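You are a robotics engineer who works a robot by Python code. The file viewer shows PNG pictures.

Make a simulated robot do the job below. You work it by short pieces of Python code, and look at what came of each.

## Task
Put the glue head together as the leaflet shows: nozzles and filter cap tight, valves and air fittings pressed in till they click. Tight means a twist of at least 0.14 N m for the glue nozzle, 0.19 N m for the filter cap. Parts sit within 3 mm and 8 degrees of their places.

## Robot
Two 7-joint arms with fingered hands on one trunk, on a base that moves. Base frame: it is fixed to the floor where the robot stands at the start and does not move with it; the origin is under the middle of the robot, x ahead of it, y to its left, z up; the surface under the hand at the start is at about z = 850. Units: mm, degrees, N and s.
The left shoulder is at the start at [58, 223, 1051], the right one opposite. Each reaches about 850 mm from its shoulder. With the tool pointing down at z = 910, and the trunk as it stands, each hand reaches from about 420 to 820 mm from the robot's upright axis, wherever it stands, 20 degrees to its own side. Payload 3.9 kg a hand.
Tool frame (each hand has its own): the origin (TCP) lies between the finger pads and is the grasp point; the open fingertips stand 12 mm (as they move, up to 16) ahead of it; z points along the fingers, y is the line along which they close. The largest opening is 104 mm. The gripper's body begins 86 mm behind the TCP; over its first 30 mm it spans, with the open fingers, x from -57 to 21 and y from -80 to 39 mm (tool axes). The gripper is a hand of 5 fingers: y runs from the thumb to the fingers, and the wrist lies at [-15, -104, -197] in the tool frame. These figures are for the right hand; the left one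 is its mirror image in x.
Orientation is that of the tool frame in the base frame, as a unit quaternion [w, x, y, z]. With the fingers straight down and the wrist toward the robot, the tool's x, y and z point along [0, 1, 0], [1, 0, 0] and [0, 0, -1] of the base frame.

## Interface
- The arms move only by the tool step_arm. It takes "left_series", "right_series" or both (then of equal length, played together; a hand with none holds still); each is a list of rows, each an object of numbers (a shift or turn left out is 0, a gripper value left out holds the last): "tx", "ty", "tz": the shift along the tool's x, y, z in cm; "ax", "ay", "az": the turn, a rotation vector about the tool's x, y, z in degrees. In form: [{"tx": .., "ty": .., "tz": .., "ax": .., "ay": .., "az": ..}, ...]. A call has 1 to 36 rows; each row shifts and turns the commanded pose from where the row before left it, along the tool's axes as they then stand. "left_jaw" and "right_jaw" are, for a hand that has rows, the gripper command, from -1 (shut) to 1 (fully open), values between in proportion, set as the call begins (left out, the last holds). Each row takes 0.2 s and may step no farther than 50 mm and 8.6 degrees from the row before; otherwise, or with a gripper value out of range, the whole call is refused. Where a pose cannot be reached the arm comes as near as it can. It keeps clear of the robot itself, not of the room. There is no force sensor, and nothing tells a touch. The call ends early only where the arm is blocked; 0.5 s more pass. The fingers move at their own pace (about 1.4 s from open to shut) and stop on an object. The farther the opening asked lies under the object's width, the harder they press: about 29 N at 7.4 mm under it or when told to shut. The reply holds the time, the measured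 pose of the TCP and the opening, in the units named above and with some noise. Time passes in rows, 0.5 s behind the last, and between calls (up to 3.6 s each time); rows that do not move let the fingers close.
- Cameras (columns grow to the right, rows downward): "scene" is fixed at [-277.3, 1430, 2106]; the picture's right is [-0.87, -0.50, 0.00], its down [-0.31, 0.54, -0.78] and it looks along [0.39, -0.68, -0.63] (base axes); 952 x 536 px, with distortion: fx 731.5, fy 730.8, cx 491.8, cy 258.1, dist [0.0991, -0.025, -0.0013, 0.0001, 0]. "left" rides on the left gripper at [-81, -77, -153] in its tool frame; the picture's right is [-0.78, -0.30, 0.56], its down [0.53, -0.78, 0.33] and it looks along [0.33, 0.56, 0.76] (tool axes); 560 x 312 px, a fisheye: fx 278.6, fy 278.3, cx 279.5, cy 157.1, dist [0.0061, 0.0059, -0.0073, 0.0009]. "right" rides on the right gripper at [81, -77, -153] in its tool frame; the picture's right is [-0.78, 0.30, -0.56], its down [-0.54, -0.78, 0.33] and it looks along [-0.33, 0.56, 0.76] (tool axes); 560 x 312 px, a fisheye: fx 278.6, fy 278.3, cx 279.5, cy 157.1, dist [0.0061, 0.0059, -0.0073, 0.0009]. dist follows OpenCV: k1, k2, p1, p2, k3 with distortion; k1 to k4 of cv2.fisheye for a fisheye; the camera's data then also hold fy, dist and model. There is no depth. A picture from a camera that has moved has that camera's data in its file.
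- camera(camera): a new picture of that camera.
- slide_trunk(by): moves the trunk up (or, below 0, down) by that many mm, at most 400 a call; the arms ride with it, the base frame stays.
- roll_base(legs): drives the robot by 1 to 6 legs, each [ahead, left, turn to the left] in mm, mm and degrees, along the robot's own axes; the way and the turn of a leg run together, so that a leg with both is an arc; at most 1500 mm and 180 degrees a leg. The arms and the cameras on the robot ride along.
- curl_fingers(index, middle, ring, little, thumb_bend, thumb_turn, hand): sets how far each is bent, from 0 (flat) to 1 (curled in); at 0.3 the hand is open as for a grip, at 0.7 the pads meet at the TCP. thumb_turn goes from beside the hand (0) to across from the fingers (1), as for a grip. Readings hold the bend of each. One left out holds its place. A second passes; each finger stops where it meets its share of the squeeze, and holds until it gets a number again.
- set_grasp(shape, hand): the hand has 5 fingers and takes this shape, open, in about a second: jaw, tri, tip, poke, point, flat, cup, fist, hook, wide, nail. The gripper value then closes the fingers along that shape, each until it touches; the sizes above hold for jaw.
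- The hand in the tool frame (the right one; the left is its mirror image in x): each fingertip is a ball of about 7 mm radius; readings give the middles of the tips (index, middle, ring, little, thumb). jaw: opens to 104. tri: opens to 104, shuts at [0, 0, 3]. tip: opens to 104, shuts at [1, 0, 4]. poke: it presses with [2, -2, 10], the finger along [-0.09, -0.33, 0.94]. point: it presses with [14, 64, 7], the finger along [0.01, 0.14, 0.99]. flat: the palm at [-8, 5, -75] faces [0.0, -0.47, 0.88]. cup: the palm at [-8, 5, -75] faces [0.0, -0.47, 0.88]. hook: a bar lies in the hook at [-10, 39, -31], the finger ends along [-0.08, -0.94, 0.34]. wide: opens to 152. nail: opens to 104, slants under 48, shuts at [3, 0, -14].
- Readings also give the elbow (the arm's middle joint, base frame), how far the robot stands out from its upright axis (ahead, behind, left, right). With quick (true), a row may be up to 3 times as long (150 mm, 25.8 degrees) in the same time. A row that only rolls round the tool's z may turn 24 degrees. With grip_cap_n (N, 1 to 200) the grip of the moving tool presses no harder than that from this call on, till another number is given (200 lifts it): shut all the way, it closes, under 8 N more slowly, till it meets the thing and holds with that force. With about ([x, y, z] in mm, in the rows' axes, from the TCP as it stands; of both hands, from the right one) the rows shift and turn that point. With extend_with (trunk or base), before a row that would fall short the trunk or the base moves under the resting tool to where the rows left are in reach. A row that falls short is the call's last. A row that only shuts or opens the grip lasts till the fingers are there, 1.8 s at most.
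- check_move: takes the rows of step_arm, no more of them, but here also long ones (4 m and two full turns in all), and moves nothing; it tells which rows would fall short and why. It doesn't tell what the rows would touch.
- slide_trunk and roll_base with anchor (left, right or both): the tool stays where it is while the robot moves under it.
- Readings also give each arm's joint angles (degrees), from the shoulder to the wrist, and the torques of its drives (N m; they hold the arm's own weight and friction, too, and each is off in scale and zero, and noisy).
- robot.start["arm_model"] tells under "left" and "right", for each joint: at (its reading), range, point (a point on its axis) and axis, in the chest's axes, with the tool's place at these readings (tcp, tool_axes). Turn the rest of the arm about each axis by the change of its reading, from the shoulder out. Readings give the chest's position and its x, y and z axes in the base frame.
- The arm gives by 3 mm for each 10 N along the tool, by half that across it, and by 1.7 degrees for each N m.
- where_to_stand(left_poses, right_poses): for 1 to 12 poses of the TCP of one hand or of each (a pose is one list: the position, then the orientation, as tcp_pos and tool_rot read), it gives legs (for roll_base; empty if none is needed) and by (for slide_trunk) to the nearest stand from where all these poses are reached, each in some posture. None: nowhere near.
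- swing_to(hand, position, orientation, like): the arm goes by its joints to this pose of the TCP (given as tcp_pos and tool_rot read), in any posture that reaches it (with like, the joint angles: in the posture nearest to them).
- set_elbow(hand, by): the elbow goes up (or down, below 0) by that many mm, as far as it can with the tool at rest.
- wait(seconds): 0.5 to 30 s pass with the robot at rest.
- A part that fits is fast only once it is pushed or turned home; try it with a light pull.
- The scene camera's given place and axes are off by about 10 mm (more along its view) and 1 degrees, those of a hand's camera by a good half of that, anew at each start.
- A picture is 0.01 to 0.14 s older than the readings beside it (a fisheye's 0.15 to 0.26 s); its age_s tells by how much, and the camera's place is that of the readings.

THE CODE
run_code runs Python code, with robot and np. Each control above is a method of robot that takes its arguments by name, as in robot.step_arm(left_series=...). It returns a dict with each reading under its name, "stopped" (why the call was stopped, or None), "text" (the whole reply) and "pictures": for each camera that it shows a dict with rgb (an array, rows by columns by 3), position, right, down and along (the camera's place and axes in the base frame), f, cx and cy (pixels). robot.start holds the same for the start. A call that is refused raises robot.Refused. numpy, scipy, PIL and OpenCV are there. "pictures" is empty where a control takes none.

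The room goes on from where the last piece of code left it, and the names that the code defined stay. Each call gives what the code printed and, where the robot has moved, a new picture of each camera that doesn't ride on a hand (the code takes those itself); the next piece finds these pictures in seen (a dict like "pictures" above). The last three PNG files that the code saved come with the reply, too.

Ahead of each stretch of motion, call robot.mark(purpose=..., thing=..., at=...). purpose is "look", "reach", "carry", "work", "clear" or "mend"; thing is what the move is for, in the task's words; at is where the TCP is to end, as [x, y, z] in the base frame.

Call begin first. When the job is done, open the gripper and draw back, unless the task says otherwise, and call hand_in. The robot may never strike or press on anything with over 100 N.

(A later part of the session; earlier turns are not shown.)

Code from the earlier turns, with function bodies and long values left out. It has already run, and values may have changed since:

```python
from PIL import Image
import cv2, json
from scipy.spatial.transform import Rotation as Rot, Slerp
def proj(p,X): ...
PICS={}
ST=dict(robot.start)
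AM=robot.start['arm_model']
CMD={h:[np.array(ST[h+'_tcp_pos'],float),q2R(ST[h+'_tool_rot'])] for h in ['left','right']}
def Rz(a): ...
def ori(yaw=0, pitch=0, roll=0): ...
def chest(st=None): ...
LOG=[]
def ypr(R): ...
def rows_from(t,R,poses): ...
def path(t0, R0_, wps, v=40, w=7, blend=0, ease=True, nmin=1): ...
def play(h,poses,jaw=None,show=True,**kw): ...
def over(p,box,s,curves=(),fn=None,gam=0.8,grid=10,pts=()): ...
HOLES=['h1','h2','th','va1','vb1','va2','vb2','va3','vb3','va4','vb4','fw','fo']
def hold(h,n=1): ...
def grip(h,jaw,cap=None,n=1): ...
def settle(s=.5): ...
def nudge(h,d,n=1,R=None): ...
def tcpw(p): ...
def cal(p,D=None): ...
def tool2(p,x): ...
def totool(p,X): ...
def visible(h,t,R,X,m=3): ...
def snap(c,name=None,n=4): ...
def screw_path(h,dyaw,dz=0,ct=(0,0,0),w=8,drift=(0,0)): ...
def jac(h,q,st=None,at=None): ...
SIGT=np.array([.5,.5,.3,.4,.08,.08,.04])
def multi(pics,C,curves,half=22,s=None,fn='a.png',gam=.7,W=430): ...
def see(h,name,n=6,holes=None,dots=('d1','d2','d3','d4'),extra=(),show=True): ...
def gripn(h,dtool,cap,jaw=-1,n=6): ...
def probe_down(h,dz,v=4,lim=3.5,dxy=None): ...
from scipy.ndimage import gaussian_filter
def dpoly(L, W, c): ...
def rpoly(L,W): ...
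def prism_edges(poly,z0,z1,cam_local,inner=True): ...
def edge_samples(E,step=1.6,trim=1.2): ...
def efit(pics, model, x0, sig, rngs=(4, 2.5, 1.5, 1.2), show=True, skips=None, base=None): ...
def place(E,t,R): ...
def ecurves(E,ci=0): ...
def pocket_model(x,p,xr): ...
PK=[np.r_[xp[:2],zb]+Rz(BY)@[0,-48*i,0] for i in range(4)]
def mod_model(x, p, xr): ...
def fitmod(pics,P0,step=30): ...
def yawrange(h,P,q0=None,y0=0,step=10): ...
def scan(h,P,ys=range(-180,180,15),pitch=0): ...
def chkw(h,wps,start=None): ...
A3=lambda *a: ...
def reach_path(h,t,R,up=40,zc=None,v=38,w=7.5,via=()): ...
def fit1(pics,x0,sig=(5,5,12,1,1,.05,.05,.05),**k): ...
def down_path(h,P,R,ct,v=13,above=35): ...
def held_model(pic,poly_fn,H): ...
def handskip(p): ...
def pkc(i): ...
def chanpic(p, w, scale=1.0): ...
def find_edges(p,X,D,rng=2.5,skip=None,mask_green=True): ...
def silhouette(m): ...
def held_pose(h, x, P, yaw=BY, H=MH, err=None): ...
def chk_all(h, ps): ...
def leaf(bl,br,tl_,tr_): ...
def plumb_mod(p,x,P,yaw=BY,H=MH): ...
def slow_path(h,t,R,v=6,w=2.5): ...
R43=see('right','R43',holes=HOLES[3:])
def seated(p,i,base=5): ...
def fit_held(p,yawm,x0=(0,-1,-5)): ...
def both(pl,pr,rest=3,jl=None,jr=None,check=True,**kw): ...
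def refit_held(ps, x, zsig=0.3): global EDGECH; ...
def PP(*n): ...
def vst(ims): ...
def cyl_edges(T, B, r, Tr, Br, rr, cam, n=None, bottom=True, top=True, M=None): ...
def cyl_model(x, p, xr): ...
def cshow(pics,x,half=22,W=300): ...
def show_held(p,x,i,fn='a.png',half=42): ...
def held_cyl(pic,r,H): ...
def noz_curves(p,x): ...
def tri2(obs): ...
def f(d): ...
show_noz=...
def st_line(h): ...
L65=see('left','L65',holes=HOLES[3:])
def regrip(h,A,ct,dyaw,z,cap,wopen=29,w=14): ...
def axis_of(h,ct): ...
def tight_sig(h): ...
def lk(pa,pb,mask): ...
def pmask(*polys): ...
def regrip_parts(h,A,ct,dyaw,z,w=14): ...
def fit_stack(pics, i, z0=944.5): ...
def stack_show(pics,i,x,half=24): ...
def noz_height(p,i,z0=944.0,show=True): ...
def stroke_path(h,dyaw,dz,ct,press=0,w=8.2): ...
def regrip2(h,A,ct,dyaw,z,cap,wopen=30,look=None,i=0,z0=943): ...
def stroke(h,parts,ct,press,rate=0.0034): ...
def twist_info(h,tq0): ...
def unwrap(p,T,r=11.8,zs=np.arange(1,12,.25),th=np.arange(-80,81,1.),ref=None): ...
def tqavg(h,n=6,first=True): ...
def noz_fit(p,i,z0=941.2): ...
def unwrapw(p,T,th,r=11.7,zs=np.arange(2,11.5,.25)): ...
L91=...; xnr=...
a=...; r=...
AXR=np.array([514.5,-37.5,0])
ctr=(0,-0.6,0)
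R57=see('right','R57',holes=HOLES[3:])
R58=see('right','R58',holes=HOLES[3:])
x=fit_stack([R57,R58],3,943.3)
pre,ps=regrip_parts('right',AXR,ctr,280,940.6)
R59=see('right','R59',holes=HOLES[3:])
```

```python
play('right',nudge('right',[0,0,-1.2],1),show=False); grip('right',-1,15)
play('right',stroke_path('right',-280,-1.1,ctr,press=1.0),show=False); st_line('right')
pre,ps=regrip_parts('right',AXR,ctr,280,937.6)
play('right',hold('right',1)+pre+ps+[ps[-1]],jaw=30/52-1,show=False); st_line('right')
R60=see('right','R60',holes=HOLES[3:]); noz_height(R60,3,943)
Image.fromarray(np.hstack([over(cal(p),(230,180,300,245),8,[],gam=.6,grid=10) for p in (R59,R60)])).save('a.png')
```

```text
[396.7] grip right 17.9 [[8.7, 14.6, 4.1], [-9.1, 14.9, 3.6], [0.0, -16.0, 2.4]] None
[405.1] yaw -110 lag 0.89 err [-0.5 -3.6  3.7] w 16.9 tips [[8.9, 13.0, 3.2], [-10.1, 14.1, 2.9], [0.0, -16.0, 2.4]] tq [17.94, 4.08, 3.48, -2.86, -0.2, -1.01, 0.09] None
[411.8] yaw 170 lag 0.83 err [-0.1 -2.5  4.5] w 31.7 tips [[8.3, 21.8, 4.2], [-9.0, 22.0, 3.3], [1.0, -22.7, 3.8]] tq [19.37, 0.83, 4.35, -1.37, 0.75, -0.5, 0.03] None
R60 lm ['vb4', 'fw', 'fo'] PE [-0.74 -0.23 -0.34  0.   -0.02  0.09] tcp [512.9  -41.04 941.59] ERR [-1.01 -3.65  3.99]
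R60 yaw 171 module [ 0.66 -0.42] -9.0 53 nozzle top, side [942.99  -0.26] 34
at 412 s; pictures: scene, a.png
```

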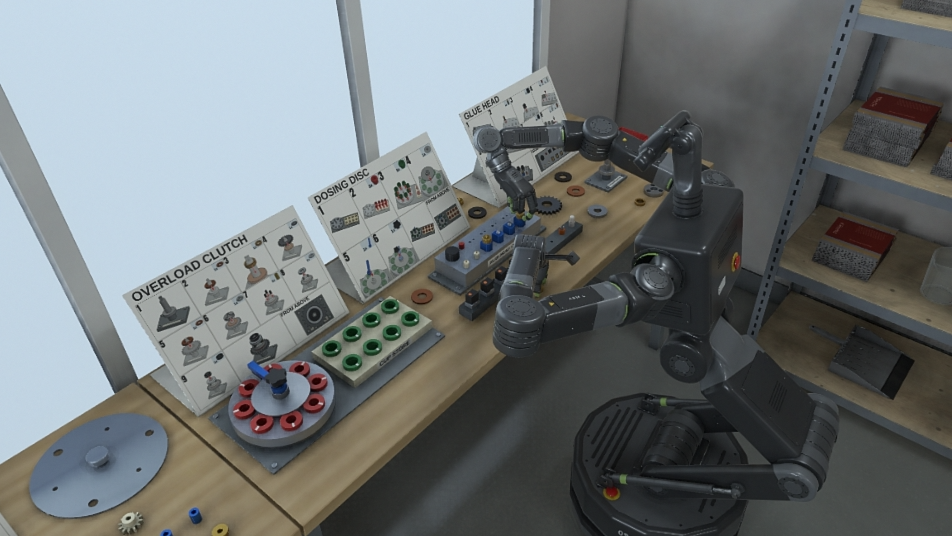

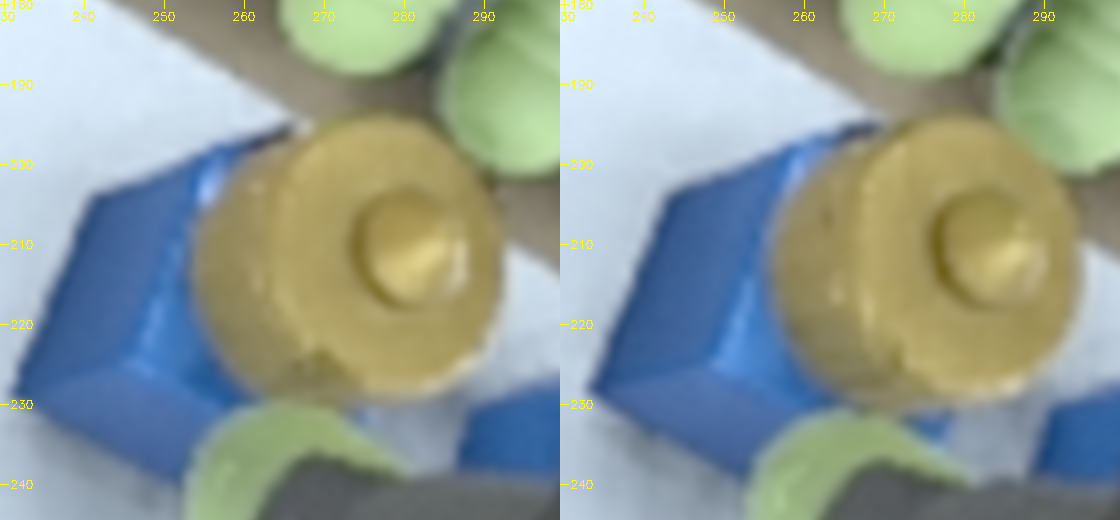

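```python
def gfeat(h,st):
    m=AM[h]; c,C=chest(st); q=st[h+'_joint angles']; T=np.eye(4); A=[];P=[];Rs=[]
    for i in range(7):
        a=np.array(m['axis'][i]); a=a/np.linalg.norm(a); pt=np.array(m['point'][i])
        A.append(C@T[:3,:3]@a); Ri=Rot.from_rotvec(a*np.radians(q[i]-m['at'][i])).as_matrix(); Ti=np.eye(4); Ti[:3,:3]=Ri; Ti[:3,3]=pt-Ri@pt; T=T@Ti; Rs.append(C@T[:3,:3])
    g=np.array([0,0,1.]); F=[]
    for i in range(7): F.append(np.r_[1,np.concatenate([np.cross(g,A[i])@Rs[j] for j in range(i,7)])])
    return F
GM={}
def gfit(h,t0=30):
    S=[]; last=None
    for s in LOG:
        if h+'_joint torques' not in s or s['time']<t0: continue
        S.append(s)
    Fs=[gfeat(h,s) for s in S]; Y=np.array([s[h+'_joint torques'] for s in S]); Q=np.array([s[h+'_joint angles'] for s in S])
    # thin out repeated poses
    cnt=np.array([(np.abs(Q-q).max(1)<4).sum() for q in Q]); w0=1/np.sqrt(cnt)**.7
    w=np.ones(len(S)); 
    for it in range(8):
        B=[];Rr=[]
        for i in range(7):
            X=np.array([f[i] for f in Fs]); W=(w*w0)[:,None]/SIGT[i]; b=np.linalg.lstsq(np.vstack([X*W,np.eye(X.shape[1])/(SIGT[i]*25)]),np.r_[Y[:,i]*W[:,0],np.zeros(X.shape[1])],rcond=None)[0]; B.append(b); Rr.append(Y[:,i]-X@b)
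        Rr=np.array(Rr).T; d=np.sqrt(((Rr/SIGT)**2).mean(1)); w=1/(1+(d/1.6)**4)
    GM[h]=B; ok=w>.6; print(h,len(S),ok.sum(),'rms',Rr[ok].std(0).round(2).tolist())
def gres(h,st): return np.array(st[h+'_joint torques'])-np.array([f@b for f,b in zip(gfeat(h,st),GM[h])])
gfit('left'); gfit('right')
def load(h,sts=None,dz=4.0,ct=(0,0),show=True):
    sts=sts or [ST]; st=sts[-1]; r=np.mean([gres(h,s) for s in sts],0); J=jac(h,st[h+'_joint angles'],st)
    q=st[h+'_tool_rot']; R=Rot.from_quat([q[1],q[2],q[3],q[0]]).as_matrix(); o=R@np.array([ct[0],ct[1],dz])/1000
    J2=J.copy(); J2[:,:3]+=np.cross(J[:,3:],o); n=len(sts)
    sg=np.sqrt(np.array([.35,.35,.25,.25,.07,.07,.04])**2/n+np.array([.5,.5,.3,.3,.08,.08,.01])**2)
    A=np.vstack([J2/sg[:,None],np.diag(1/np.r_[50,50,50,.04,.04,2])]); x=np.linalg.lstsq(A,np.r_[r/sg,np.zeros(6)],rcond=None)[0]; sd=np.sqrt(np.diag(np.linalg.inv(A.T@A)))
    if show: print(f"   t {st['time']} yaw {ypr(R)[0]:.0f} F_tool",(R.T@x[:3]).round(1),'Mz',x[5].round(3),'+-',sd[5].round(3),'thumb',st[h+'_fingertips'][4])
    return x
for s in LOG:
    if 132<s['time']<135 or 262<s['time']<357: load('left',[s])
```

```text
left 159 107 rms [0.35, 0.33, 0.19, 0.2, 0.05, 0.06, 0.04]
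right 159 148 rms [0.35, 0.33, 0.21, 0.23, 0.05, 0.05, 0.04]
   t 132.5 yaw -131 F_tool [-4.4 -2.8 -3.6] Mz -0.477 +- 0.054 thumb [-5.3, -24.1, 2.5]
   t 133.0 yaw -131 F_tool [-4.6 -2.6 -3.5] Mz -0.51 +- 0.054 thumb [-5.3, -24.1, 2.5]
   t 134.6 yaw -132 F_tool [ 0.3 -0.2 -0.5] Mz 0.033 +- 0.054 thumb [0.0, -37.6, 3.5]
   t 268.4 yaw -130 F_tool [-1.8  0.1  0.5] Mz 0.001 +- 0.054 thumb [-0.8, -17.6, 3.3]
   t 274.0 yaw 120 F_tool [-0.3 -0.2 -0.1] Mz -0.113 +- 0.058 thumb [-0.1, -22.8, 2.9]
   t 275.2 yaw 120 F_tool [-0.2  0.3  0.5] Mz -0.052 +- 0.058 thumb [-0.7, -20.4, 3.4]
   t 279.2 yaw -5 F_tool [-0.1 -1.3 -2.2] Mz -0.026 +- 0.054 thumb [0.1, -18.1, 2.6]
   t 283.2 yaw -130 F_tool [-1.3  0.7  0.2] Mz 0.013 +- 0.054 thumb [0.8, -17.6, 2.9]
   t 284.8 yaw -130 F_tool [0.  0.1 0.2] Mz -0.0 +- 0.053 thumb [0.0, -23.0, 3.5]
   t 289.8 yaw 120 F_tool [-0.1 -0.2  0. ] Mz 0.066 +- 0.058 thumb [0.0, -23.0, 3.5]
   t 290.3 yaw 120 F_tool [-0.   0.5  0.2] Mz -0.019 +- 0.058 thumb [0.0, -23.0, 3.5]
   t 291.5 yaw 120 F_tool [-0.   2.6 -0. ] Mz 0.007 +- 0.059 thumb [0.0, -14.5, 3.0]
   t 292.5 yaw 120 F_tool [1.4 4.  4. ] Mz 0.07 +- 0.058 thumb [-0.5, -14.2, 2.8]
   t 296.3 yaw -5 F_tool [-0.4  3.5  4.9] Mz 0.004 +- 0.054 thumb [0.3, -15.2, 3.3]
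   t 300.2 yaw -130 F_tool [-1.1  3.4  2.9] Mz -0.039 +- 0.053 thumb [1.5, -15.5, 2.7]
   t 301.1 yaw -130 F_tool [-0.3 -0.1 -0.7] Mz 0.071 +- 0.053 thumb [1.4, -21.4, 2.5]
   t 305.8 yaw 120 F_tool [0.4 0.2 0.8] Mz 0.025 +- 0.059 thumb [0.7, -22.5, 2.8]
   t 306.9 yaw 120 F_tool [ 0.1  0.  -0.1] Mz 0.006 +- 0.059 thumb [0.0, -20.7, 3.4]
   t 311.5 yaw -5 F_tool [-0.6 -1.1  0.7] Mz 0.034 +- 0.054 thumb [1.0, -19.0, 3.5]
   t 315.4 yaw -130 F_tool [-1.4  1.7 -0.2] Mz 0.072 +- 0.054 thumb [1.0, -19.0, 3.5]
   t 322.0 yaw 120 F_tool [-0.4  0.   0.2] Mz -0.077 +- 0.058 thumb [-0.2, -23.8, 2.7]
   t 323.3 yaw 120 F_tool [-0.2  0.3  0.2] Mz 0.001 +- 0.058 thumb [0.5, -19.2, 3.3]
   t 327.3 yaw -4 F_tool [-11.   -4.2  -0.8] Mz -0.124 +- 0.054 thumb [4.7, -11.6, 1.1]
   t 329.1 yaw -5 F_tool [0.3 0.1 0.7] Mz -0.009 +- 0.054 thumb [0.2, -22.9, 2.8]
   t 329.6 yaw -5 F_tool [-0.1  0.9  1.3] Mz -0.016 +- 0.054 thumb [0.2, -22.9, 2.8]
   t 332.0 yaw -5 F_tool [-0.5  1.  -1.4] Mz 0.086 +- 0.054 thumb [-0.4, -15.3, 1.9]
   t 333.1 yaw -13 F_tool [-1.6  3.  -1.4] Mz 0.007 +- 0.054 thumb [-2.5, -14.6, 2.1]
   t 334.0 yaw -19 F_tool [-1.5  1.5 -1.7] Mz -0.148 +- 0.055 thumb [-3.3, -15.0, 1.9]
   t 335.0 yaw -23 F_tool [-2.2  2.  -2. ] Mz -0.167 +- 0.055 thumb [-3.3, -15.3, 2.5]
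   t 337.4 yaw -24 F_tool [-0.1 -0.4 -0.2] Mz 0.027 +- 0.056 thumb [-0.5, -27.1, 3.4]
   t 338.1 yaw -24 F_tool [ 0.  -0.4  0.4] Mz -0.017 +- 0.056 thumb [0.0, -20.8, 2.9]
   t 339.3 yaw -24 F_tool [ 0.5  0.1 -0.4] Mz -0.039 +- 0.056 thumb [-0.7, -14.4, 1.7]
   t 340.7 yaw -35 F_tool [-0.6 -0.  -1.5] Mz -0.057 +- 0.057 thumb [-4.2, -14.9, 2.8]
   t 341.5 yaw -41 F_tool [ 0.4  0.4 -1. ] Mz -0.18 +- 0.058 thumb [-3.9, -16.0, 2.0]
   t 342.0 yaw -41 F_tool [0.8 0.2 0. ] Mz -0.172 +- 0.058 thumb [-3.9, -16.0, 2.0]
   t 342.5 yaw -41 F_tool [1.2 0.6 0.2] Mz -0.173 +- 0.058 thumb [-4.3, -14.8, 3.3]
   t 343.0 yaw -41 F_tool [0.7 0.8 0.4] Mz -0.132 +- 0.058 thumb [-0.8, -15.0, 2.4]
   t 343.6 yaw -41 F_tool [ 1.9  0.6 -1. ] Mz -0.205 +- 0.059 thumb [3.6, -15.3, 2.3]
   t 344.2 yaw -41 F_tool [ 1.8 -0.6 -2.4] Mz -0.024 +- 0.058 thumb [3.6, -15.3, 2.3]
   t 344.7 yaw -41 F_tool [ 1.7  0.2 -1.8] Mz -0.127 +- 0.058 thumb [3.6, -15.3, 2.3]
   t 346.4 yaw -42 F_tool [ 0.  -0.3  0. ] Mz -0.068 +- 0.058 thumb [0.7, -28.0, 2.6]
   t 346.9 yaw -42 F_tool [ 0.  -0.3 -0.2] Mz -0.045 +- 0.058 thumb [0.7, -28.0, 2.6]
   t 347.4 yaw -42 F_tool [ 0.  -0.3 -0.3] Mz -0.023 +- 0.058 thumb [0.7, -28.0, 2.6]
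   t 347.9 yaw -42 F_tool [-0.1  0.   0.2] Mz 0.009 +- 0.058 thumb [0.7, -28.0, 2.6]
   t 348.5 yaw -42 F_tool [-0.1  0.1  0.1] Mz 0.021 +- 0.058 thumb [0.7, -28.0, 2.6]
   t 349.3 yaw -42 F_tool [-0.1 -0.6 -0.3] Mz 0.001 +- 0.061 thumb [-0.6, -21.1, 2.6]
   t 350.7 yaw -41 F_tool [-2.1 -0.7  1.5] Mz 0.099 +- 0.061 thumb [-0.2, -13.8, 3.0]
   t 352.0 yaw -62 F_tool [-3.3 -0.4 -0.3] Mz -0.076 +- 0.063 thumb [-5.2, -15.6, 2.7]
   t 352.6 yaw -61 F_tool [-8.1 -1.3  1.4] Mz -0.178 +- 0.063 thumb [-5.9, -15.4, 3.7]
   t 353.1 yaw -61 F_tool [-4.8  0.4  1.1] Mz -0.164 +- 0.063 thumb [-3.3, -15.4, 2.4]
   t 354.9 yaw -62 F_tool [0.2 0.2 0.4] Mz -0.036 +- 0.062 thumb [0.3, -28.2, 3.2]
   t 355.4 yaw -62 F_tool [ 0.1  0.1 -0.3] Mz -0.014 +- 0.062 thumb [0.3, -28.2, 3.2]
   t 355.9 yaw -62 F_tool [-0.  0.  0.] Mz 0.014 +- 0.062 thumb [0.3, -28.2, 3.2]
at 412 s; pictures: none, as the robot has not moved
```

```python
AXR=np.array([514.2,-36.8,0])
c,C=CMD['right']; play('right',[(np.r_[AXR[:2],c[2]]-C@np.array([0,-.6,0]),C)],show=False); grip('right',-1,16); load('right')
def twist(h,a,ct,rate=0.0038,w=8.2,press=0,drift=(0,0)):
    ps=screw_path(h,-a,dz=-a*rate,ct=ct,w=w,drift=drift); ps=[(t-[0,0,press*min(1,(i+1)/2)],R) for i,(t,R) in enumerate(ps)]
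    play(h,ps,show=False); x=load(h,ct=ct[:2]); print('      tips',[ST[h+'_fingertips'][i] for i in (0,1,4)],'w',ST[h+'_width']); return x
def resisting(h,x): return x[5]<-0.09 or abs(ST[h+'_fingertips'][4][0])>2.2 or ST['stopped']
for a in (170,40,35,35):
    x=twist('right',a,ctr)
    if resisting('right',x): break
R61=see('right','R61',holes=HOLES[3:]); over(cal(R61),(230,170,320,260),8,[],gam=.6,grid=10,fn='a.png');
```

```text
[413.6] grip right 18.4 [[7.7, 14.4, 4.5], [-8.7, 15.6, 3.0], [0.5, -15.8, 3.4]] None
   t 413.6 yaw 171 F_tool [-0.4  0.5  0.6] Mz 0.038 +- 0.055 thumb [0.5, -15.8, 3.4]
   t 418.5 yaw 1 F_tool [-2.5  0.1 -1.1] Mz -0.029 +- 0.053 thumb [0.5, -16.0, 2.1]
      tips [[8.8, 14.3, 2.8], [-7.6, 15.7, 3.8], [0.5, -16.0, 2.1]] w 17.5
   t 420.3 yaw -39 F_tool [-3.2  0.3 -1.6] Mz -0.013 +- 0.054 thumb [0.0, -16.0, 2.7]
      tips [[9.5, 13.2, 3.8], [-8.3, 14.3, 3.5], [0.0, -16.0, 2.7]] w 16.6
   t 422.0 yaw -74 F_tool [-2.1  2.  -2.5] Mz -0.209 +- 0.056 thumb [-2.3, -14.9, 1.9]
      tips [[8.1, 12.1, 3.5], [-8.3, 14.3, 3.5], [-2.3, -14.9, 1.9]] w 15.4
R61 lm ['va1', 'vb1', 'va2', 'vb2', 'va3', 'vb3', 'va4', 'vb4', 'fw'] PE [ 0.22 -1.18 -0.83 -0.06  0.01  0.13] tcp [514.75 -40.18 940.67] ERR [ 0.4 -2.8  4. ]
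at 422 s; pictures: scene, a.png
```

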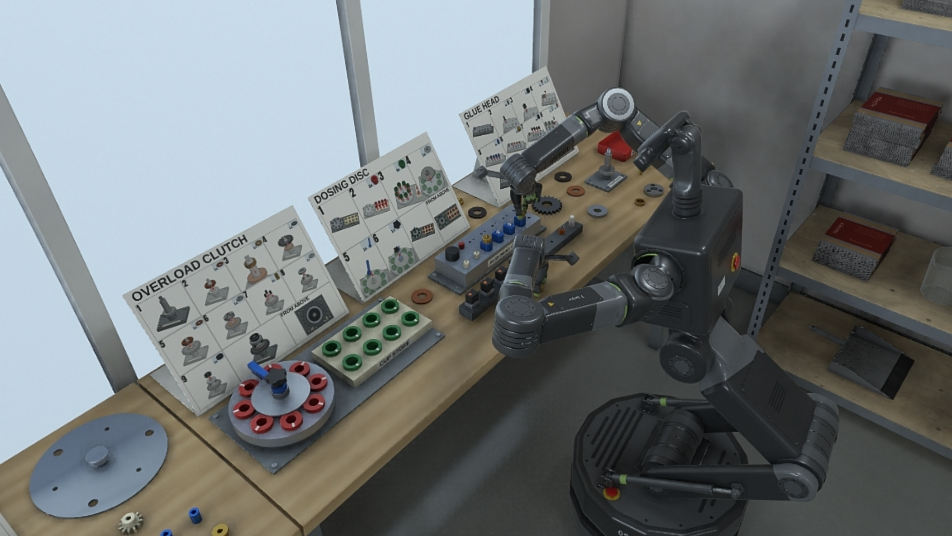

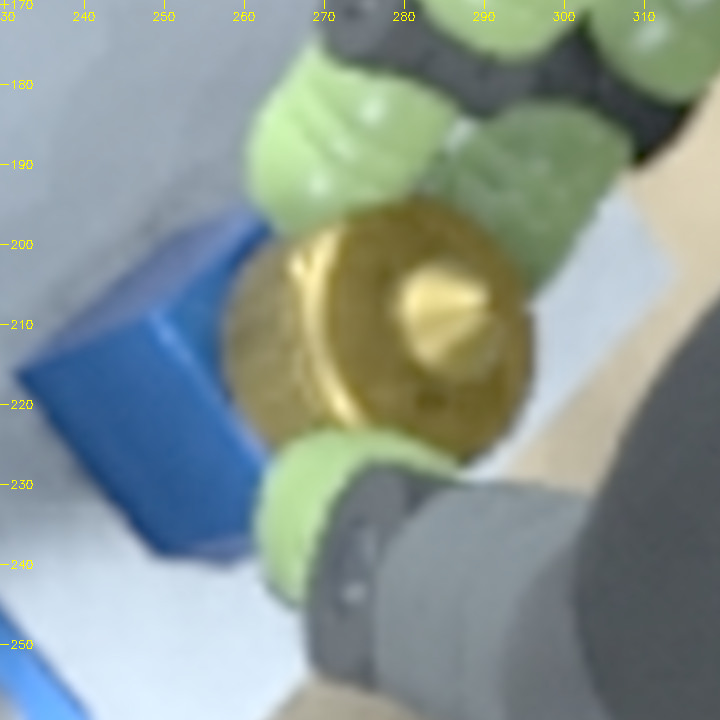

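```python
def load_n(h,n,ct=(0,0)):
    sts=[ST]
    for _ in range(n): settle(.5); sts.append(ST)
    sts=[dict(s) for s in LOG[-(n+1):]]; return load(h,sts,ct=ct)
KP=[R61]; load_n('right',1)
for k in range(2):
    twist('right',7,ctr,w=5); x=load_n('right',1); KP.append(see('right','R62%s'%'abcdef'[k],holes=HOLES[3:],show=False))
    if x[5]<-0.28: break
Image.fromarray(np.hstack([over(cal(p),(245,185,305,240),7,[],gam=.7,grid=10) for p in KP])).save('a.png')
```

```text
t 422.5 yaw -74 F_tool [-1.6  1.7 -2.9] Mz -0.133 +- 0.045 thumb [-1.9, -15.5, 2.9]
   t 423.4 yaw -80 F_tool [-1.4  2.6 -2.4] Mz -0.268 +- 0.056 thumb [-1.9, -15.5, 2.9]
      tips [[8.1, 12.1, 3.5], [-8.3, 14.3, 3.5], [-1.9, -15.5, 2.9]] w 15.3
   t 423.9 yaw -81 F_tool [-1.3  2.4 -2.5] Mz -0.248 +- 0.045 thumb [-1.9, -15.5, 2.9]
   t 424.9 yaw -87 F_tool [-0.9  3.1 -1.6] Mz -0.262 +- 0.057 thumb [-0.9, -15.8, 3.2]
      tips [[8.1, 12.1, 3.5], [-10.1, 13.9, 3.0], [-0.9, -15.8, 3.2]] w 15.3
   t 425.4 yaw -87 F_tool [-0.9  3.1 -2. ] Mz -0.242 +- 0.046 thumb [-0.9, -15.8, 3.2]
at 425 s; pictures: scene, a.png
```

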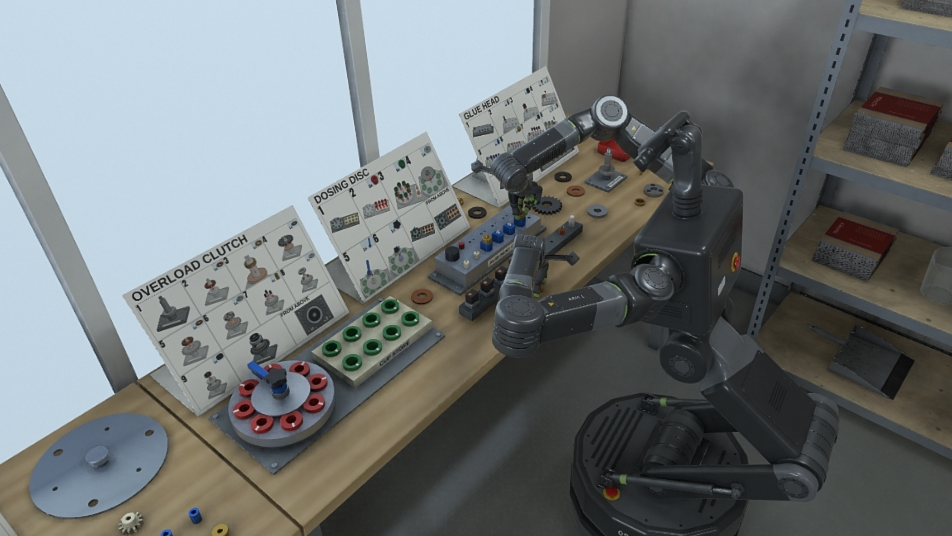

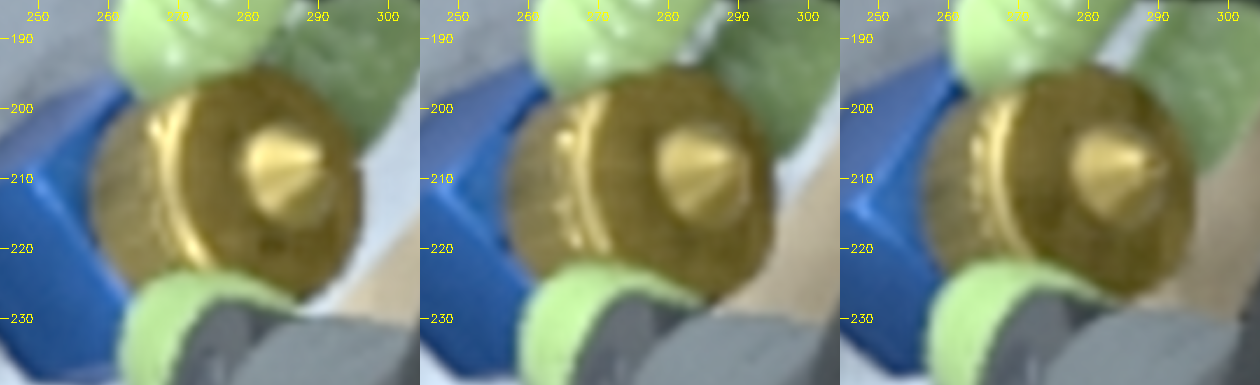

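```python
robot.mark(purpose='clear',thing='glue nozzle',at=[float(v) for v in CMD['right'][0]+[0,0,30]])
play('right',hold('right',1),jaw=36/52-1,show=False); load('right')
R63=see('right','R63',holes=HOLES[3:]); noz_height(R63,3,942)
c,C=CMD['right']
for yaw in (-55,-30,0,30,60):
    Rr=ori(yaw); tr=np.r_[PK[0][:2],940.3]-Rr@np.array([0,-.6,0])-np.array([-0.5,-2.8,3.0])
    ps=path(c,C,[(c+[0,0,34],C),(np.r_[tr[:2],c[2]+34],Rr),(tr+[0,0,14],Rr)],v=17,w=6,blend=.9)+path(tr+[0,0,14],Rr,[(tr,Rr)],v=7)
    end=[(t-C@[0,0,0],Rz(-a)@Rr) for a in (15,30) for t in [tr]]
    r=robot.check_move(right_series=rows_from(c,C,ps+end)); print(yaw,len(ps),r['text'][:150])
    if r['text'].startswith('every'): break
```

```text
t 427.2 yaw -88 F_tool [ 0.  -0.1  0.1] Mz -0.026 +- 0.057 thumb [0.2, -25.7, 2.4]
R63 lm ['va2', 'vb2', 'va3', 'vb3', 'va4', 'vb4', 'fw', 'fo'] PE [-0.63  0.03 -1.34 -0.   -0.05 -0.1 ] tcp [513.79 -41.15 941.31] ERR [-0.42 -3.75  4.7 ]
R63 yaw -88 module [0.66 0.77] -9.2 53 nozzle top, side [940.93   0.05] 61
-55 17 right hand would fall short: row 18, 19 (row 18: the arm would meet the robot's body; short by 0.0 mm and 4.0 degrees; no clear posture reaches the la
-30 19 every row is in reach
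right fingertips at the last pose, as now bent (base frame): [[554.0, 87.0, 939.0], [538.0, 77.0, 939.0], [508.0, 96.0, 999.0],
at 427 s; pictures: scene
```

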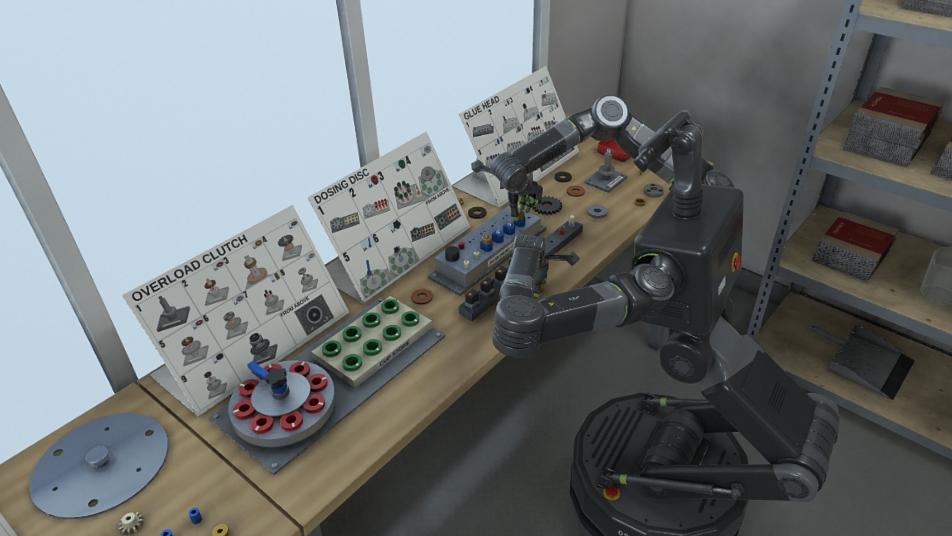

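```python
Rr=ori(-22); tr=np.r_[PK[0][:2],940.3]-Rr@np.array([0,-.6,0])-np.array([-0.5,-2.8,3.0])
ps=path(c,C,[(c+[0,0,34],C),(np.r_[tr[:2],c[2]+34],Rr),(tr+[0,0,14],Rr)],v=17,w=7,blend=.9,ease=False); ps[0]=((c+ps[0][0])/2,C); ps+=path(tr+[0,0,14],Rr,[(tr,Rr)],v=7)
robot.mark(purpose='reach',thing='glue nozzle',at=[float(v) for v in tr])
play('right',ps+[ps[-1]]*2)
R64=see('right','R64',holes=HOLES[3:]); noz_height(R64,0,941); xz,n=noz_fit(R64,0,941); print(totool(R64,xz[:3]))
Image.fromarray(np.hstack([cshow([R64],xz,half=34,W=600)])).save('a.png')
```

```text
[431.1] right tcp [533.  103.1 943.2] ypr [-21.03   0.28  -0.19] err [-3.47 -2.02  5.9 ] rerr [-0.29 -0.19  0.97] w 36.2 stopped None
    q [119.2, -5.6, -95.3, 77.9, 73.8, -95.6, 102.1] tq [17.15, 2.98, 5.31, -1.98, -0.68, -0.21, 0.12]
R64 lm ['va1', 'vb1', 'd2'] PE [ 1.19 -1.43 -0.04 -0.01 -0.   -0.03] tcp [533.58 102.3  943.06] ERR [-2.88 -2.83  5.76]
R64 yaw -21 module [-0.36  0.79] -9.1 65 nozzle top, side [941.77  -0.13] 54
[1.03 1.26 2.05]
at 431 s; pictures: scene, a.png
```

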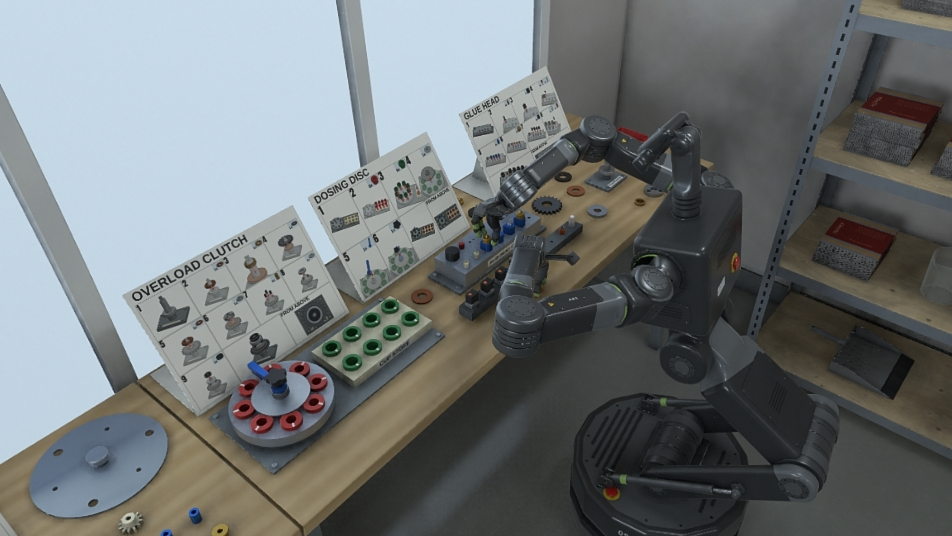

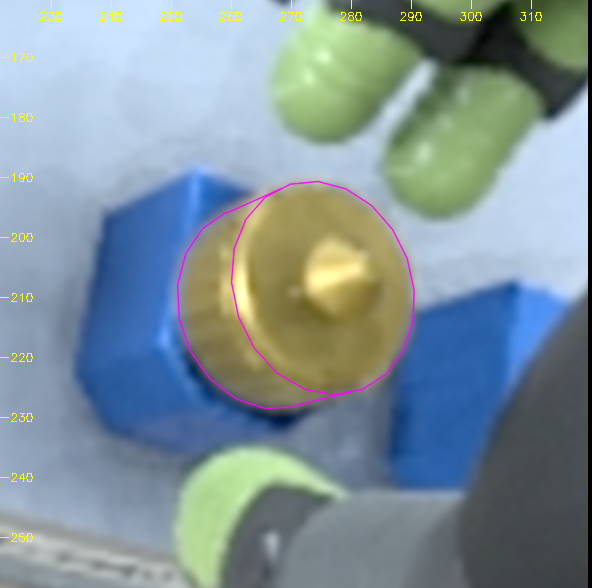

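```python
robot.mark(purpose='work',thing='glue nozzle',at=[float(v) for v in CMD['right'][0]-[0,0,2.6]])
play('right',nudge('right',CMD['right'][1]@np.array([1.4,1.5,2.6]),1),jaw=29/52-1,show=False); load('right')
grip('right',-1,16); load('right'); KP=[snap('right','R65a',4)]
for k,a in enumerate((14,8,8)):
    twist('right',a,(-.4,-.3,0),w=6); x=load_n('right',1); KP.append(snap('right','R65%s'%'bcdef'[k],4))
    if x[5]<-0.235: break
Image.fromarray(np.hstack([over(cal(p),(245,185,305,240),5,[],gam=.7,grid=10) for p in KP])).save('a.png')
```

```text
t 431.8 yaw -21 F_tool [ 0.3 -0.2 -0.1] Mz -0.074 +- 0.055 thumb [-0.3, -18.4, 1.3]
[433.2] grip right 17.5 [[9.4, 13.9, 3.8], [-8.1, 14.1, 2.2], [0.4, -16.0, 2.3]] None
   t 433.2 yaw -21 F_tool [-0.2 -0.1 -0.2] Mz -0.085 +- 0.055 thumb [0.4, -16.0, 2.3]
   t 434.5 yaw -35 F_tool [-3.5 -0.3  1.8] Mz -0.178 +- 0.056 thumb [-2.6, -15.9, 2.7]
      tips [[8.7, 12.6, 3.5], [-9.9, 15.1, 4.0], [-2.6, -15.9, 2.7]] w 16.5
   t 435.0 yaw -35 F_tool [-3.3 -0.1  1.7] Mz -0.16 +- 0.045 thumb [-2.6, -15.9, 2.7]
   t 435.9 yaw -42 F_tool [-1.5  0.8  1.7] Mz -0.153 +- 0.056 thumb [1.1, -15.7, 2.2]
      tips [[8.7, 12.6, 3.5], [-9.5, 14.1, 3.2], [1.1, -15.7, 2.2]] w 16.9
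   t 436.4 yaw -42 F_tool [-1.6  0.8  1.1] Mz -0.12 +- 0.045 thumb [1.1, -15.7, 2.2]
   t 437.2 yaw -51 F_tool [-2.9  1.5  0.7] Mz -0.264 +- 0.057 thumb [-1.6, -16.4, 2.1]
      tips [[8.9, 12.7, 4.2], [-9.5, 14.1, 3.2], [-1.6, -16.4, 2.1]] w 15.4
   t 437.7 yaw -51 F_tool [-2.9  1.6  0.7] Mz -0.211 +- 0.045 thumb [-1.6, -16.4, 2.1]
at 438 s; pictures: scene, a.png
```

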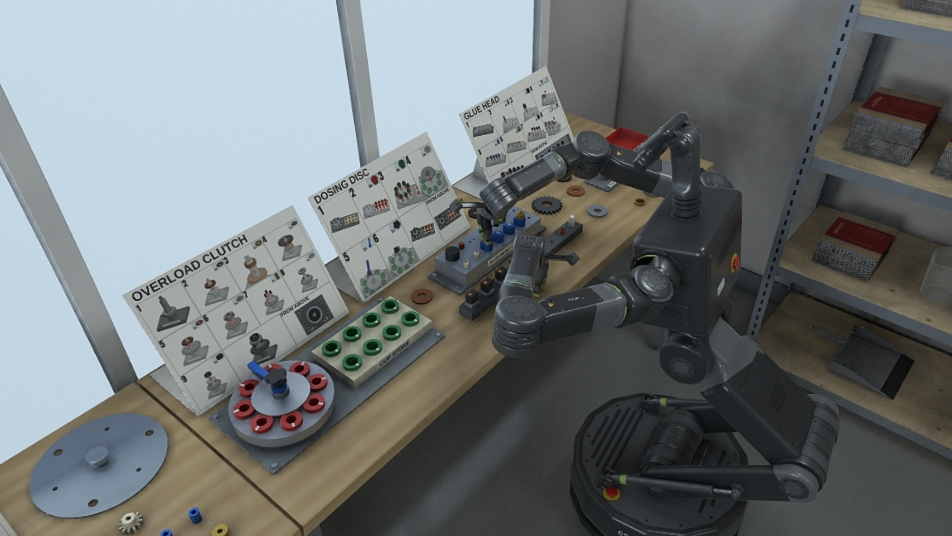

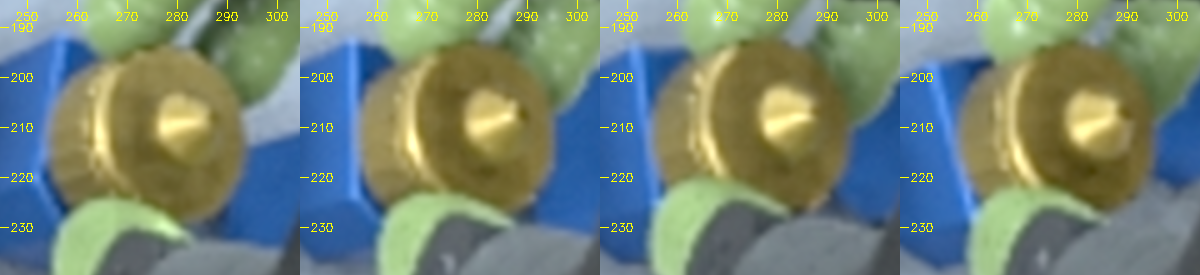

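```python
x=load_n('right',2); load('right',LOG[-4:])
play('right',hold('right',1),jaw=36/52-1,show=False); load_n('right',2)
R66=see('right','R66',holes=HOLES[3:]); noz_height(R66,0,941)
print([round(s['right_joint torques'][6],2) for s in LOG[-24:]])
print([round(gres('right',s)[6],2) for s in LOG[-24:]])
```

```text
t 438.7 yaw -51 F_tool [-2.9  1.6  0.8] Mz -0.137 +- 0.041 thumb [-1.6, -16.4, 2.1]
   t 438.7 yaw -51 F_tool [-2.9  1.5  0.8] Mz -0.168 +- 0.038 thumb [-1.6, -16.4, 2.1]
   t 441.3 yaw -51 F_tool [-0.   0.2  0.6] Mz 0.017 +- 0.041 thumb [-0.5, -26.3, 2.6]
R66 lm ['va1', 'vb1', 'va2'] PE [-0.97 -2.19 -1.94  0.    0.01  0.05] tcp [535.64 101.91 938.1 ] ERR [-2.82 -3.7   3.52]
R66 yaw -51 module [0.52 0.54] -9.2 47 nozzle top, side [941.09  -0.27] 49
[0.0, -0.01, -0.06, 0.17, 0.1, 0.25, 0.23, 0.28, 0.24, 0.07, 0.12, 0.11, 0.1, 0.03, 0.02, 0.1, 0.05, 0.15, 0.07, 0.04, 0.04, 0.02, 0.02, 0.03]
[np.float64(-0.04), np.float64(-0.05), np.float64(-0.1), np.float64(0.13), np.float64(0.06), np.float64(0.21), np.float64(0.19), np.float64(0.24), np.float64(0.2), np.float64(0.03), np.float64(0.08), np.float64(0.07), np.float64(0.06), np.float64(-0.01), np.float64(-0.02), np.float64(0.06), np.float64(0.01), np.float64(0.11), np.float64(0.03), np.float64(-0.0), np.float64(-0.0), np.float64(-0.02), np.float64(-0.02), np.float64(-0.01)]
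at 441 s; pictures: scene
```

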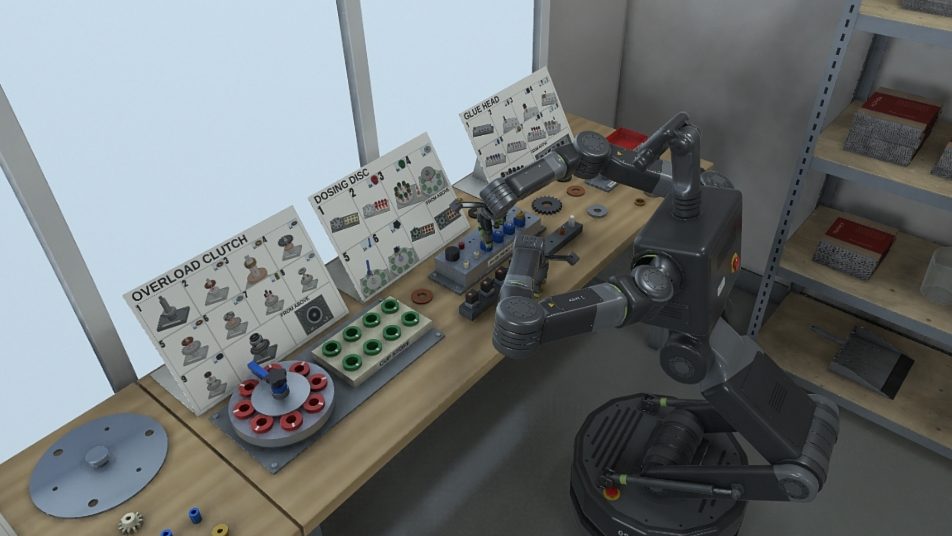

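```python
def cyl_tool(p,x0):
    # centre of the nozzle from its outline only
    m,ends=held_cyl(p,11.85,12.2); ms=lambda x,q,xr:[e for e,k in zip(m(x,q,xr),sil_keep(m(xr,q,xr),q)) if k]
    return efit([p],ms,list(x0)+[0,0],[2,2,.02,.01,.01],rngs=(3,2,1.5,1.2),show=False)
def sil_keep(E0,p):
    pts=proj(p,np.array([[a,b] for _,a,b in E0]).reshape(-1,3)); hull=cv2.convexHull(pts.astype(np.float32))
    return [abs(cv2.pointPolygonTest(hull,tuple(map(float,pts[2*i:2*i+2].mean(0))),True))<.4 for i in range(len(E0))]
ims=[]; th=np.arange(-70,71,1.)
for nm,x0 in (('R64',[1,1.3,2]),('R65a',[0,0,-.5]),('R65b',[-1.5,0,-.5]),('R65c',[-1,1,-.5]),('R65d',[-1.5,0,-.5]),('R66',[0,0,-1.5]),('R61',[-2,0,-.5]),('R62a',[-1.5,0,-.5]),('R62b',[-1,0,-.5])):
    p=PICS[nm]; x,n=cyl_tool(p,x0); T=tool2(p,x[:3]); q=cal(p); a0=np.degrees(np.arctan2(*(q['position']-T)[[1,0]])); yaw=ypr(tcpw(p)[1])[0]
    U=unwrapw(p,T,th+a0,zs=np.arange(3,11.5,.25)); Uh=U-gaussian_filter(U,(0,5)); print(nm,x[:3],n,round(yaw,1),round(a0,1))
    a=cv2.resize(np.clip(128+Uh*25,0,255).astype(np.uint8),None,fx=6,fy=4)[...,None].repeat(3,2)
    ims.append(np.hstack([a,cv2.resize(over(q,(245,185,305,240),4,ecurves(held_cyl(p,11.85,12.2)[0](x,q,x)),grid=0),(148,136))]))
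Image.fromarray(vst(ims)).save('a.png')
```

```text
R64 [1.11 1.15 2.  ] 45 -21.1 113.1
R65a [-0.54 -0.51 -0.5 ] 16 -21.0 111.9
R65b [-1.62  0.57 -0.5 ] 14 -34.8 98.0
R65c [-0.62  0.89 -0.5 ] 15 -42.5 90.6
R65d [-1.61  0.86 -0.5 ] 15 -50.6 82.6
R66 [-0.02 -0.23 -1.5 ] 42 -50.7 82.6
R61 [-2.74  0.7  -0.5 ] 21 -73.7 59.0
R62a [-2.02  0.35 -0.5 ] 19 -80.7 52.1
R62b [-1.66  0.48 -0.5 ] 17 -87.6 45.5
at 441 s; pictures: a.png
```

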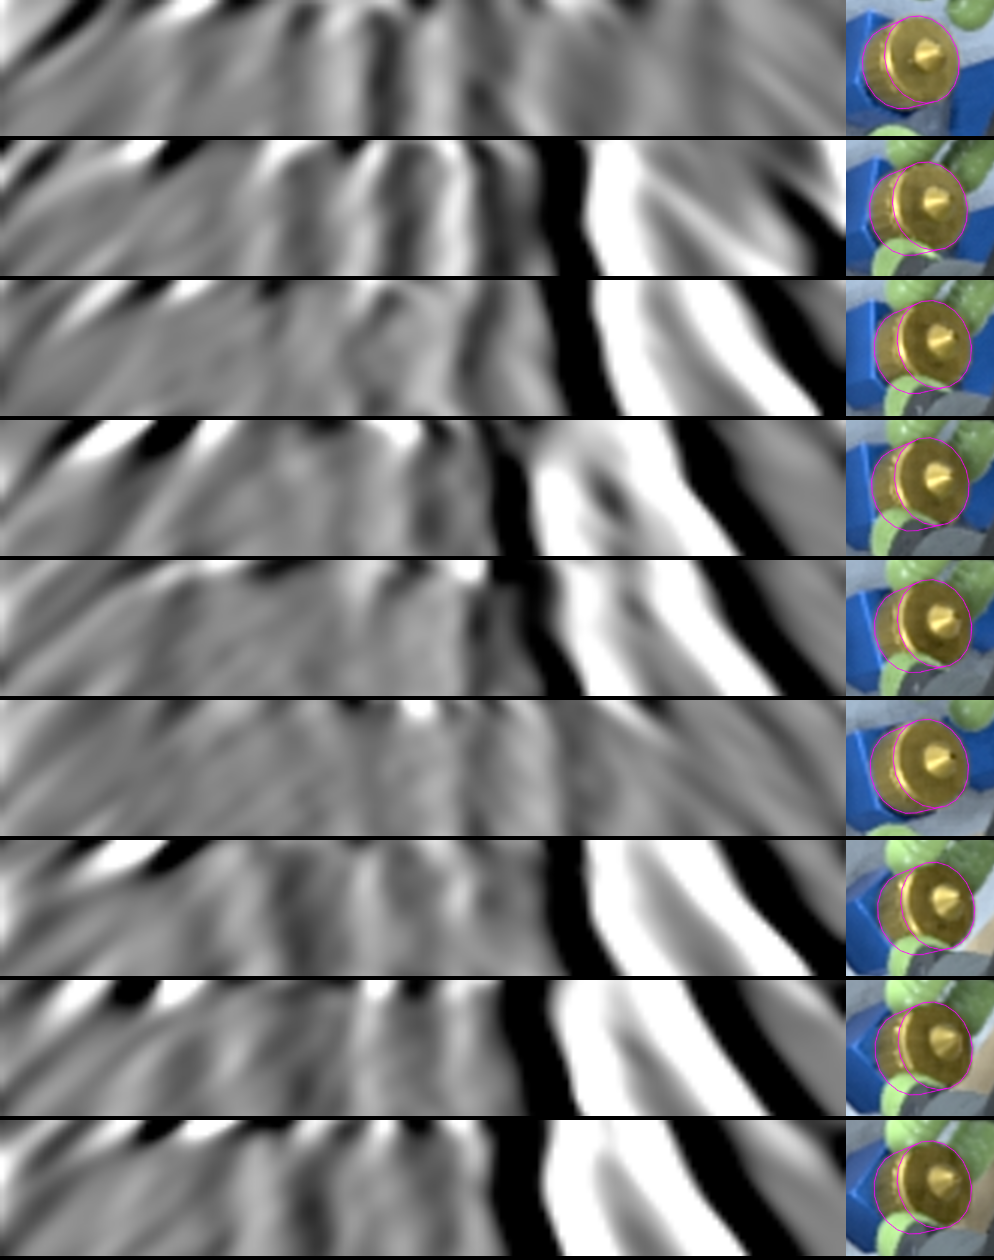

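```python
def views(X,nmax=8,minel=0,maxel=90):
    c=[]
    for name,p in PICS.items():
        if p['cam']=='scene': continue
        X=np.array(X,float); q=cal(p); d=X-q['position']
        if d@q['along']<=0: continue
        uv=proj(q,X)[0]; el=np.degrees(np.arcsin(-d[2]/np.linalg.norm(d)))
        if 15<uv[0]<545 and 15<uv[1]<297 and minel<=el<=maxel and visible(p['cam'],*tcpw(p),[X],8)[0]: c.append((round(np.linalg.norm(d)),name,round(el),round(np.degrees(np.arctan2(-d[1],-d[0])))))
    return sorted(c)[:nmax]
print(views([400,-142,890],30)); print(views([408,-94,890],30))
a=multi(PP('R43','R60','R20','R21'),[400,-142,888],[],half=30,fn=None,W=300)
b=multi(PP('R43','R60','L65','L91'),[408,-94,888],[],half=30,fn=None,W=300)
Image.fromarray(vst([a,b])).save('a.png')
```

```text
[(246, 'R42', 46, 3), (246, 'R43', 45, 3), (259, 'R41', 48, 3), (263, 'R40', 49, 2), (265, 'R60', 49, 4), (266, 'R55', 50, 4), (267, 'R58', 50, 5), (267, 'R59', 50, 4), (271, 'R39', 51, 4), (277, 'R54', 51, 4), (431, 'L76', 29, 71), (432, 'L67', 29, 71), (433, 'L73', 29, 71), (434, 'L65', 29, 71), (434, 'L68', 29, 70), (435, 'L74', 29, 71), (477, 'L10', 41, 101), (477, 'L8', 41, 101), (477, 'L8b', 41, 101), (477, 'L9', 41, 101), (478, 'L8c', 41, 101), (509, 'L22', 22, 67), (512, 'L27', 22, 66), (512, 'L33', 22, 67), (513, 'L31', 22, 67), (514, 'L32', 22, 67), (517, 'L28', 21, 65), (521, 'L7', 44, 102)]
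[(243, 'R42', 46, -14), (243, 'R43', 46, -14), (244, 'R31', 43, 110), (257, 'R41', 49, -14), (261, 'R40', 49, -14), (262, 'R60', 50, -12), (263, 'R55', 51, -12), (263, 'R58', 51, -12), (264, 'R59', 50, -12), (268, 'R39', 51, -13), (273, 'R19', 60, 119), (274, 'R20', 59, 119), (274, 'R54', 52, -12), (281, 'L86', 46, 88), (283, 'L83', 47, 86), (283, 'L84', 47, 87), (283, 'L85', 47, 86), (283, 'L87', 46, 88), (303, 'R57', 42, 26), (347, 'L91', 27, 119), (390, 'L76', 32, 69), (391, 'L67', 33, 69), (392, 'L73', 32, 69), (393, 'L65', 32, 69), (393, 'L68', 33, 69), (394, 'L74', 32, 69), (444, 'L10', 45, 105), (444, 'L8', 45, 105), (444, 'L8b', 45, 105), (444, 'L8c', 45, 104)]
at 441 s; pictures: a.png
```

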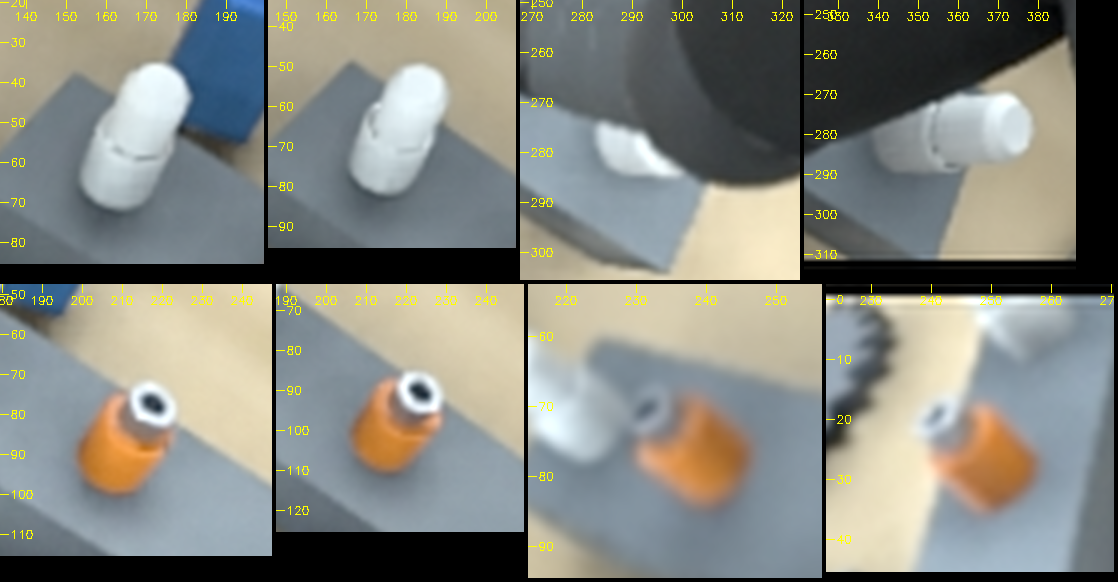

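```python
ps=PP('R43','R60','R31','L86','R57')
xo,_=efit(ps,cyl_model,[408,-94,888,872,7.8],[3,3,3,3,.7],rngs=(4,3,2,1.5)); a=cshow(ps,xo,half=24,W=240)
ps2=PP('R43','R60','L76','L10','R21')
xw,_=efit(ps2[:4],cyl_model,[400,-142,888,872,7.8],[3,3,3,3,.7],rngs=(4,3,2,1.5)); b=cshow(ps2,xw,half=24,W=240)
print('orange top',tri2([(R43,(217.5,77.5)),(R60,(223.2,90)),(L91,(240.7,19.3)),(L65,(231.5,70.3))]))
print('white top',tri2([(R43,(173,42)),(R60,(183.5,55.5)),(PICS['R21'],(374.5,278.8))]))
Image.fromarray(vst([a,b])).save('a.png')
Image.fromarray(vst([np.hstack([cv2.resize(PICS[n]['rgb'],None,fx=1.15,fy=1.15,interpolation=cv2.INTER_CUBIC) for n in ('R1','R11')])])).save('b.png')
```

```text
fit [408.96 -93.85 890.63 875.74   8.48] n 247 inl 163
fit [ 401.29 -141.01  887.47  875.09    8.54] n 187 inl 146
orange top (array([409.14, -93.73, 897.17]), [[0.7, -0.0], [-0.0, 0.8], [0.5, -1.0], [-0.0, 0.5]])
white top (array([ 402.21, -141.33,  905.82]), [[0.3, -1.4], [-0.6, -0.2], [-1.3, -1.1]])
at 441 s; pictures: a.png, b.png
```

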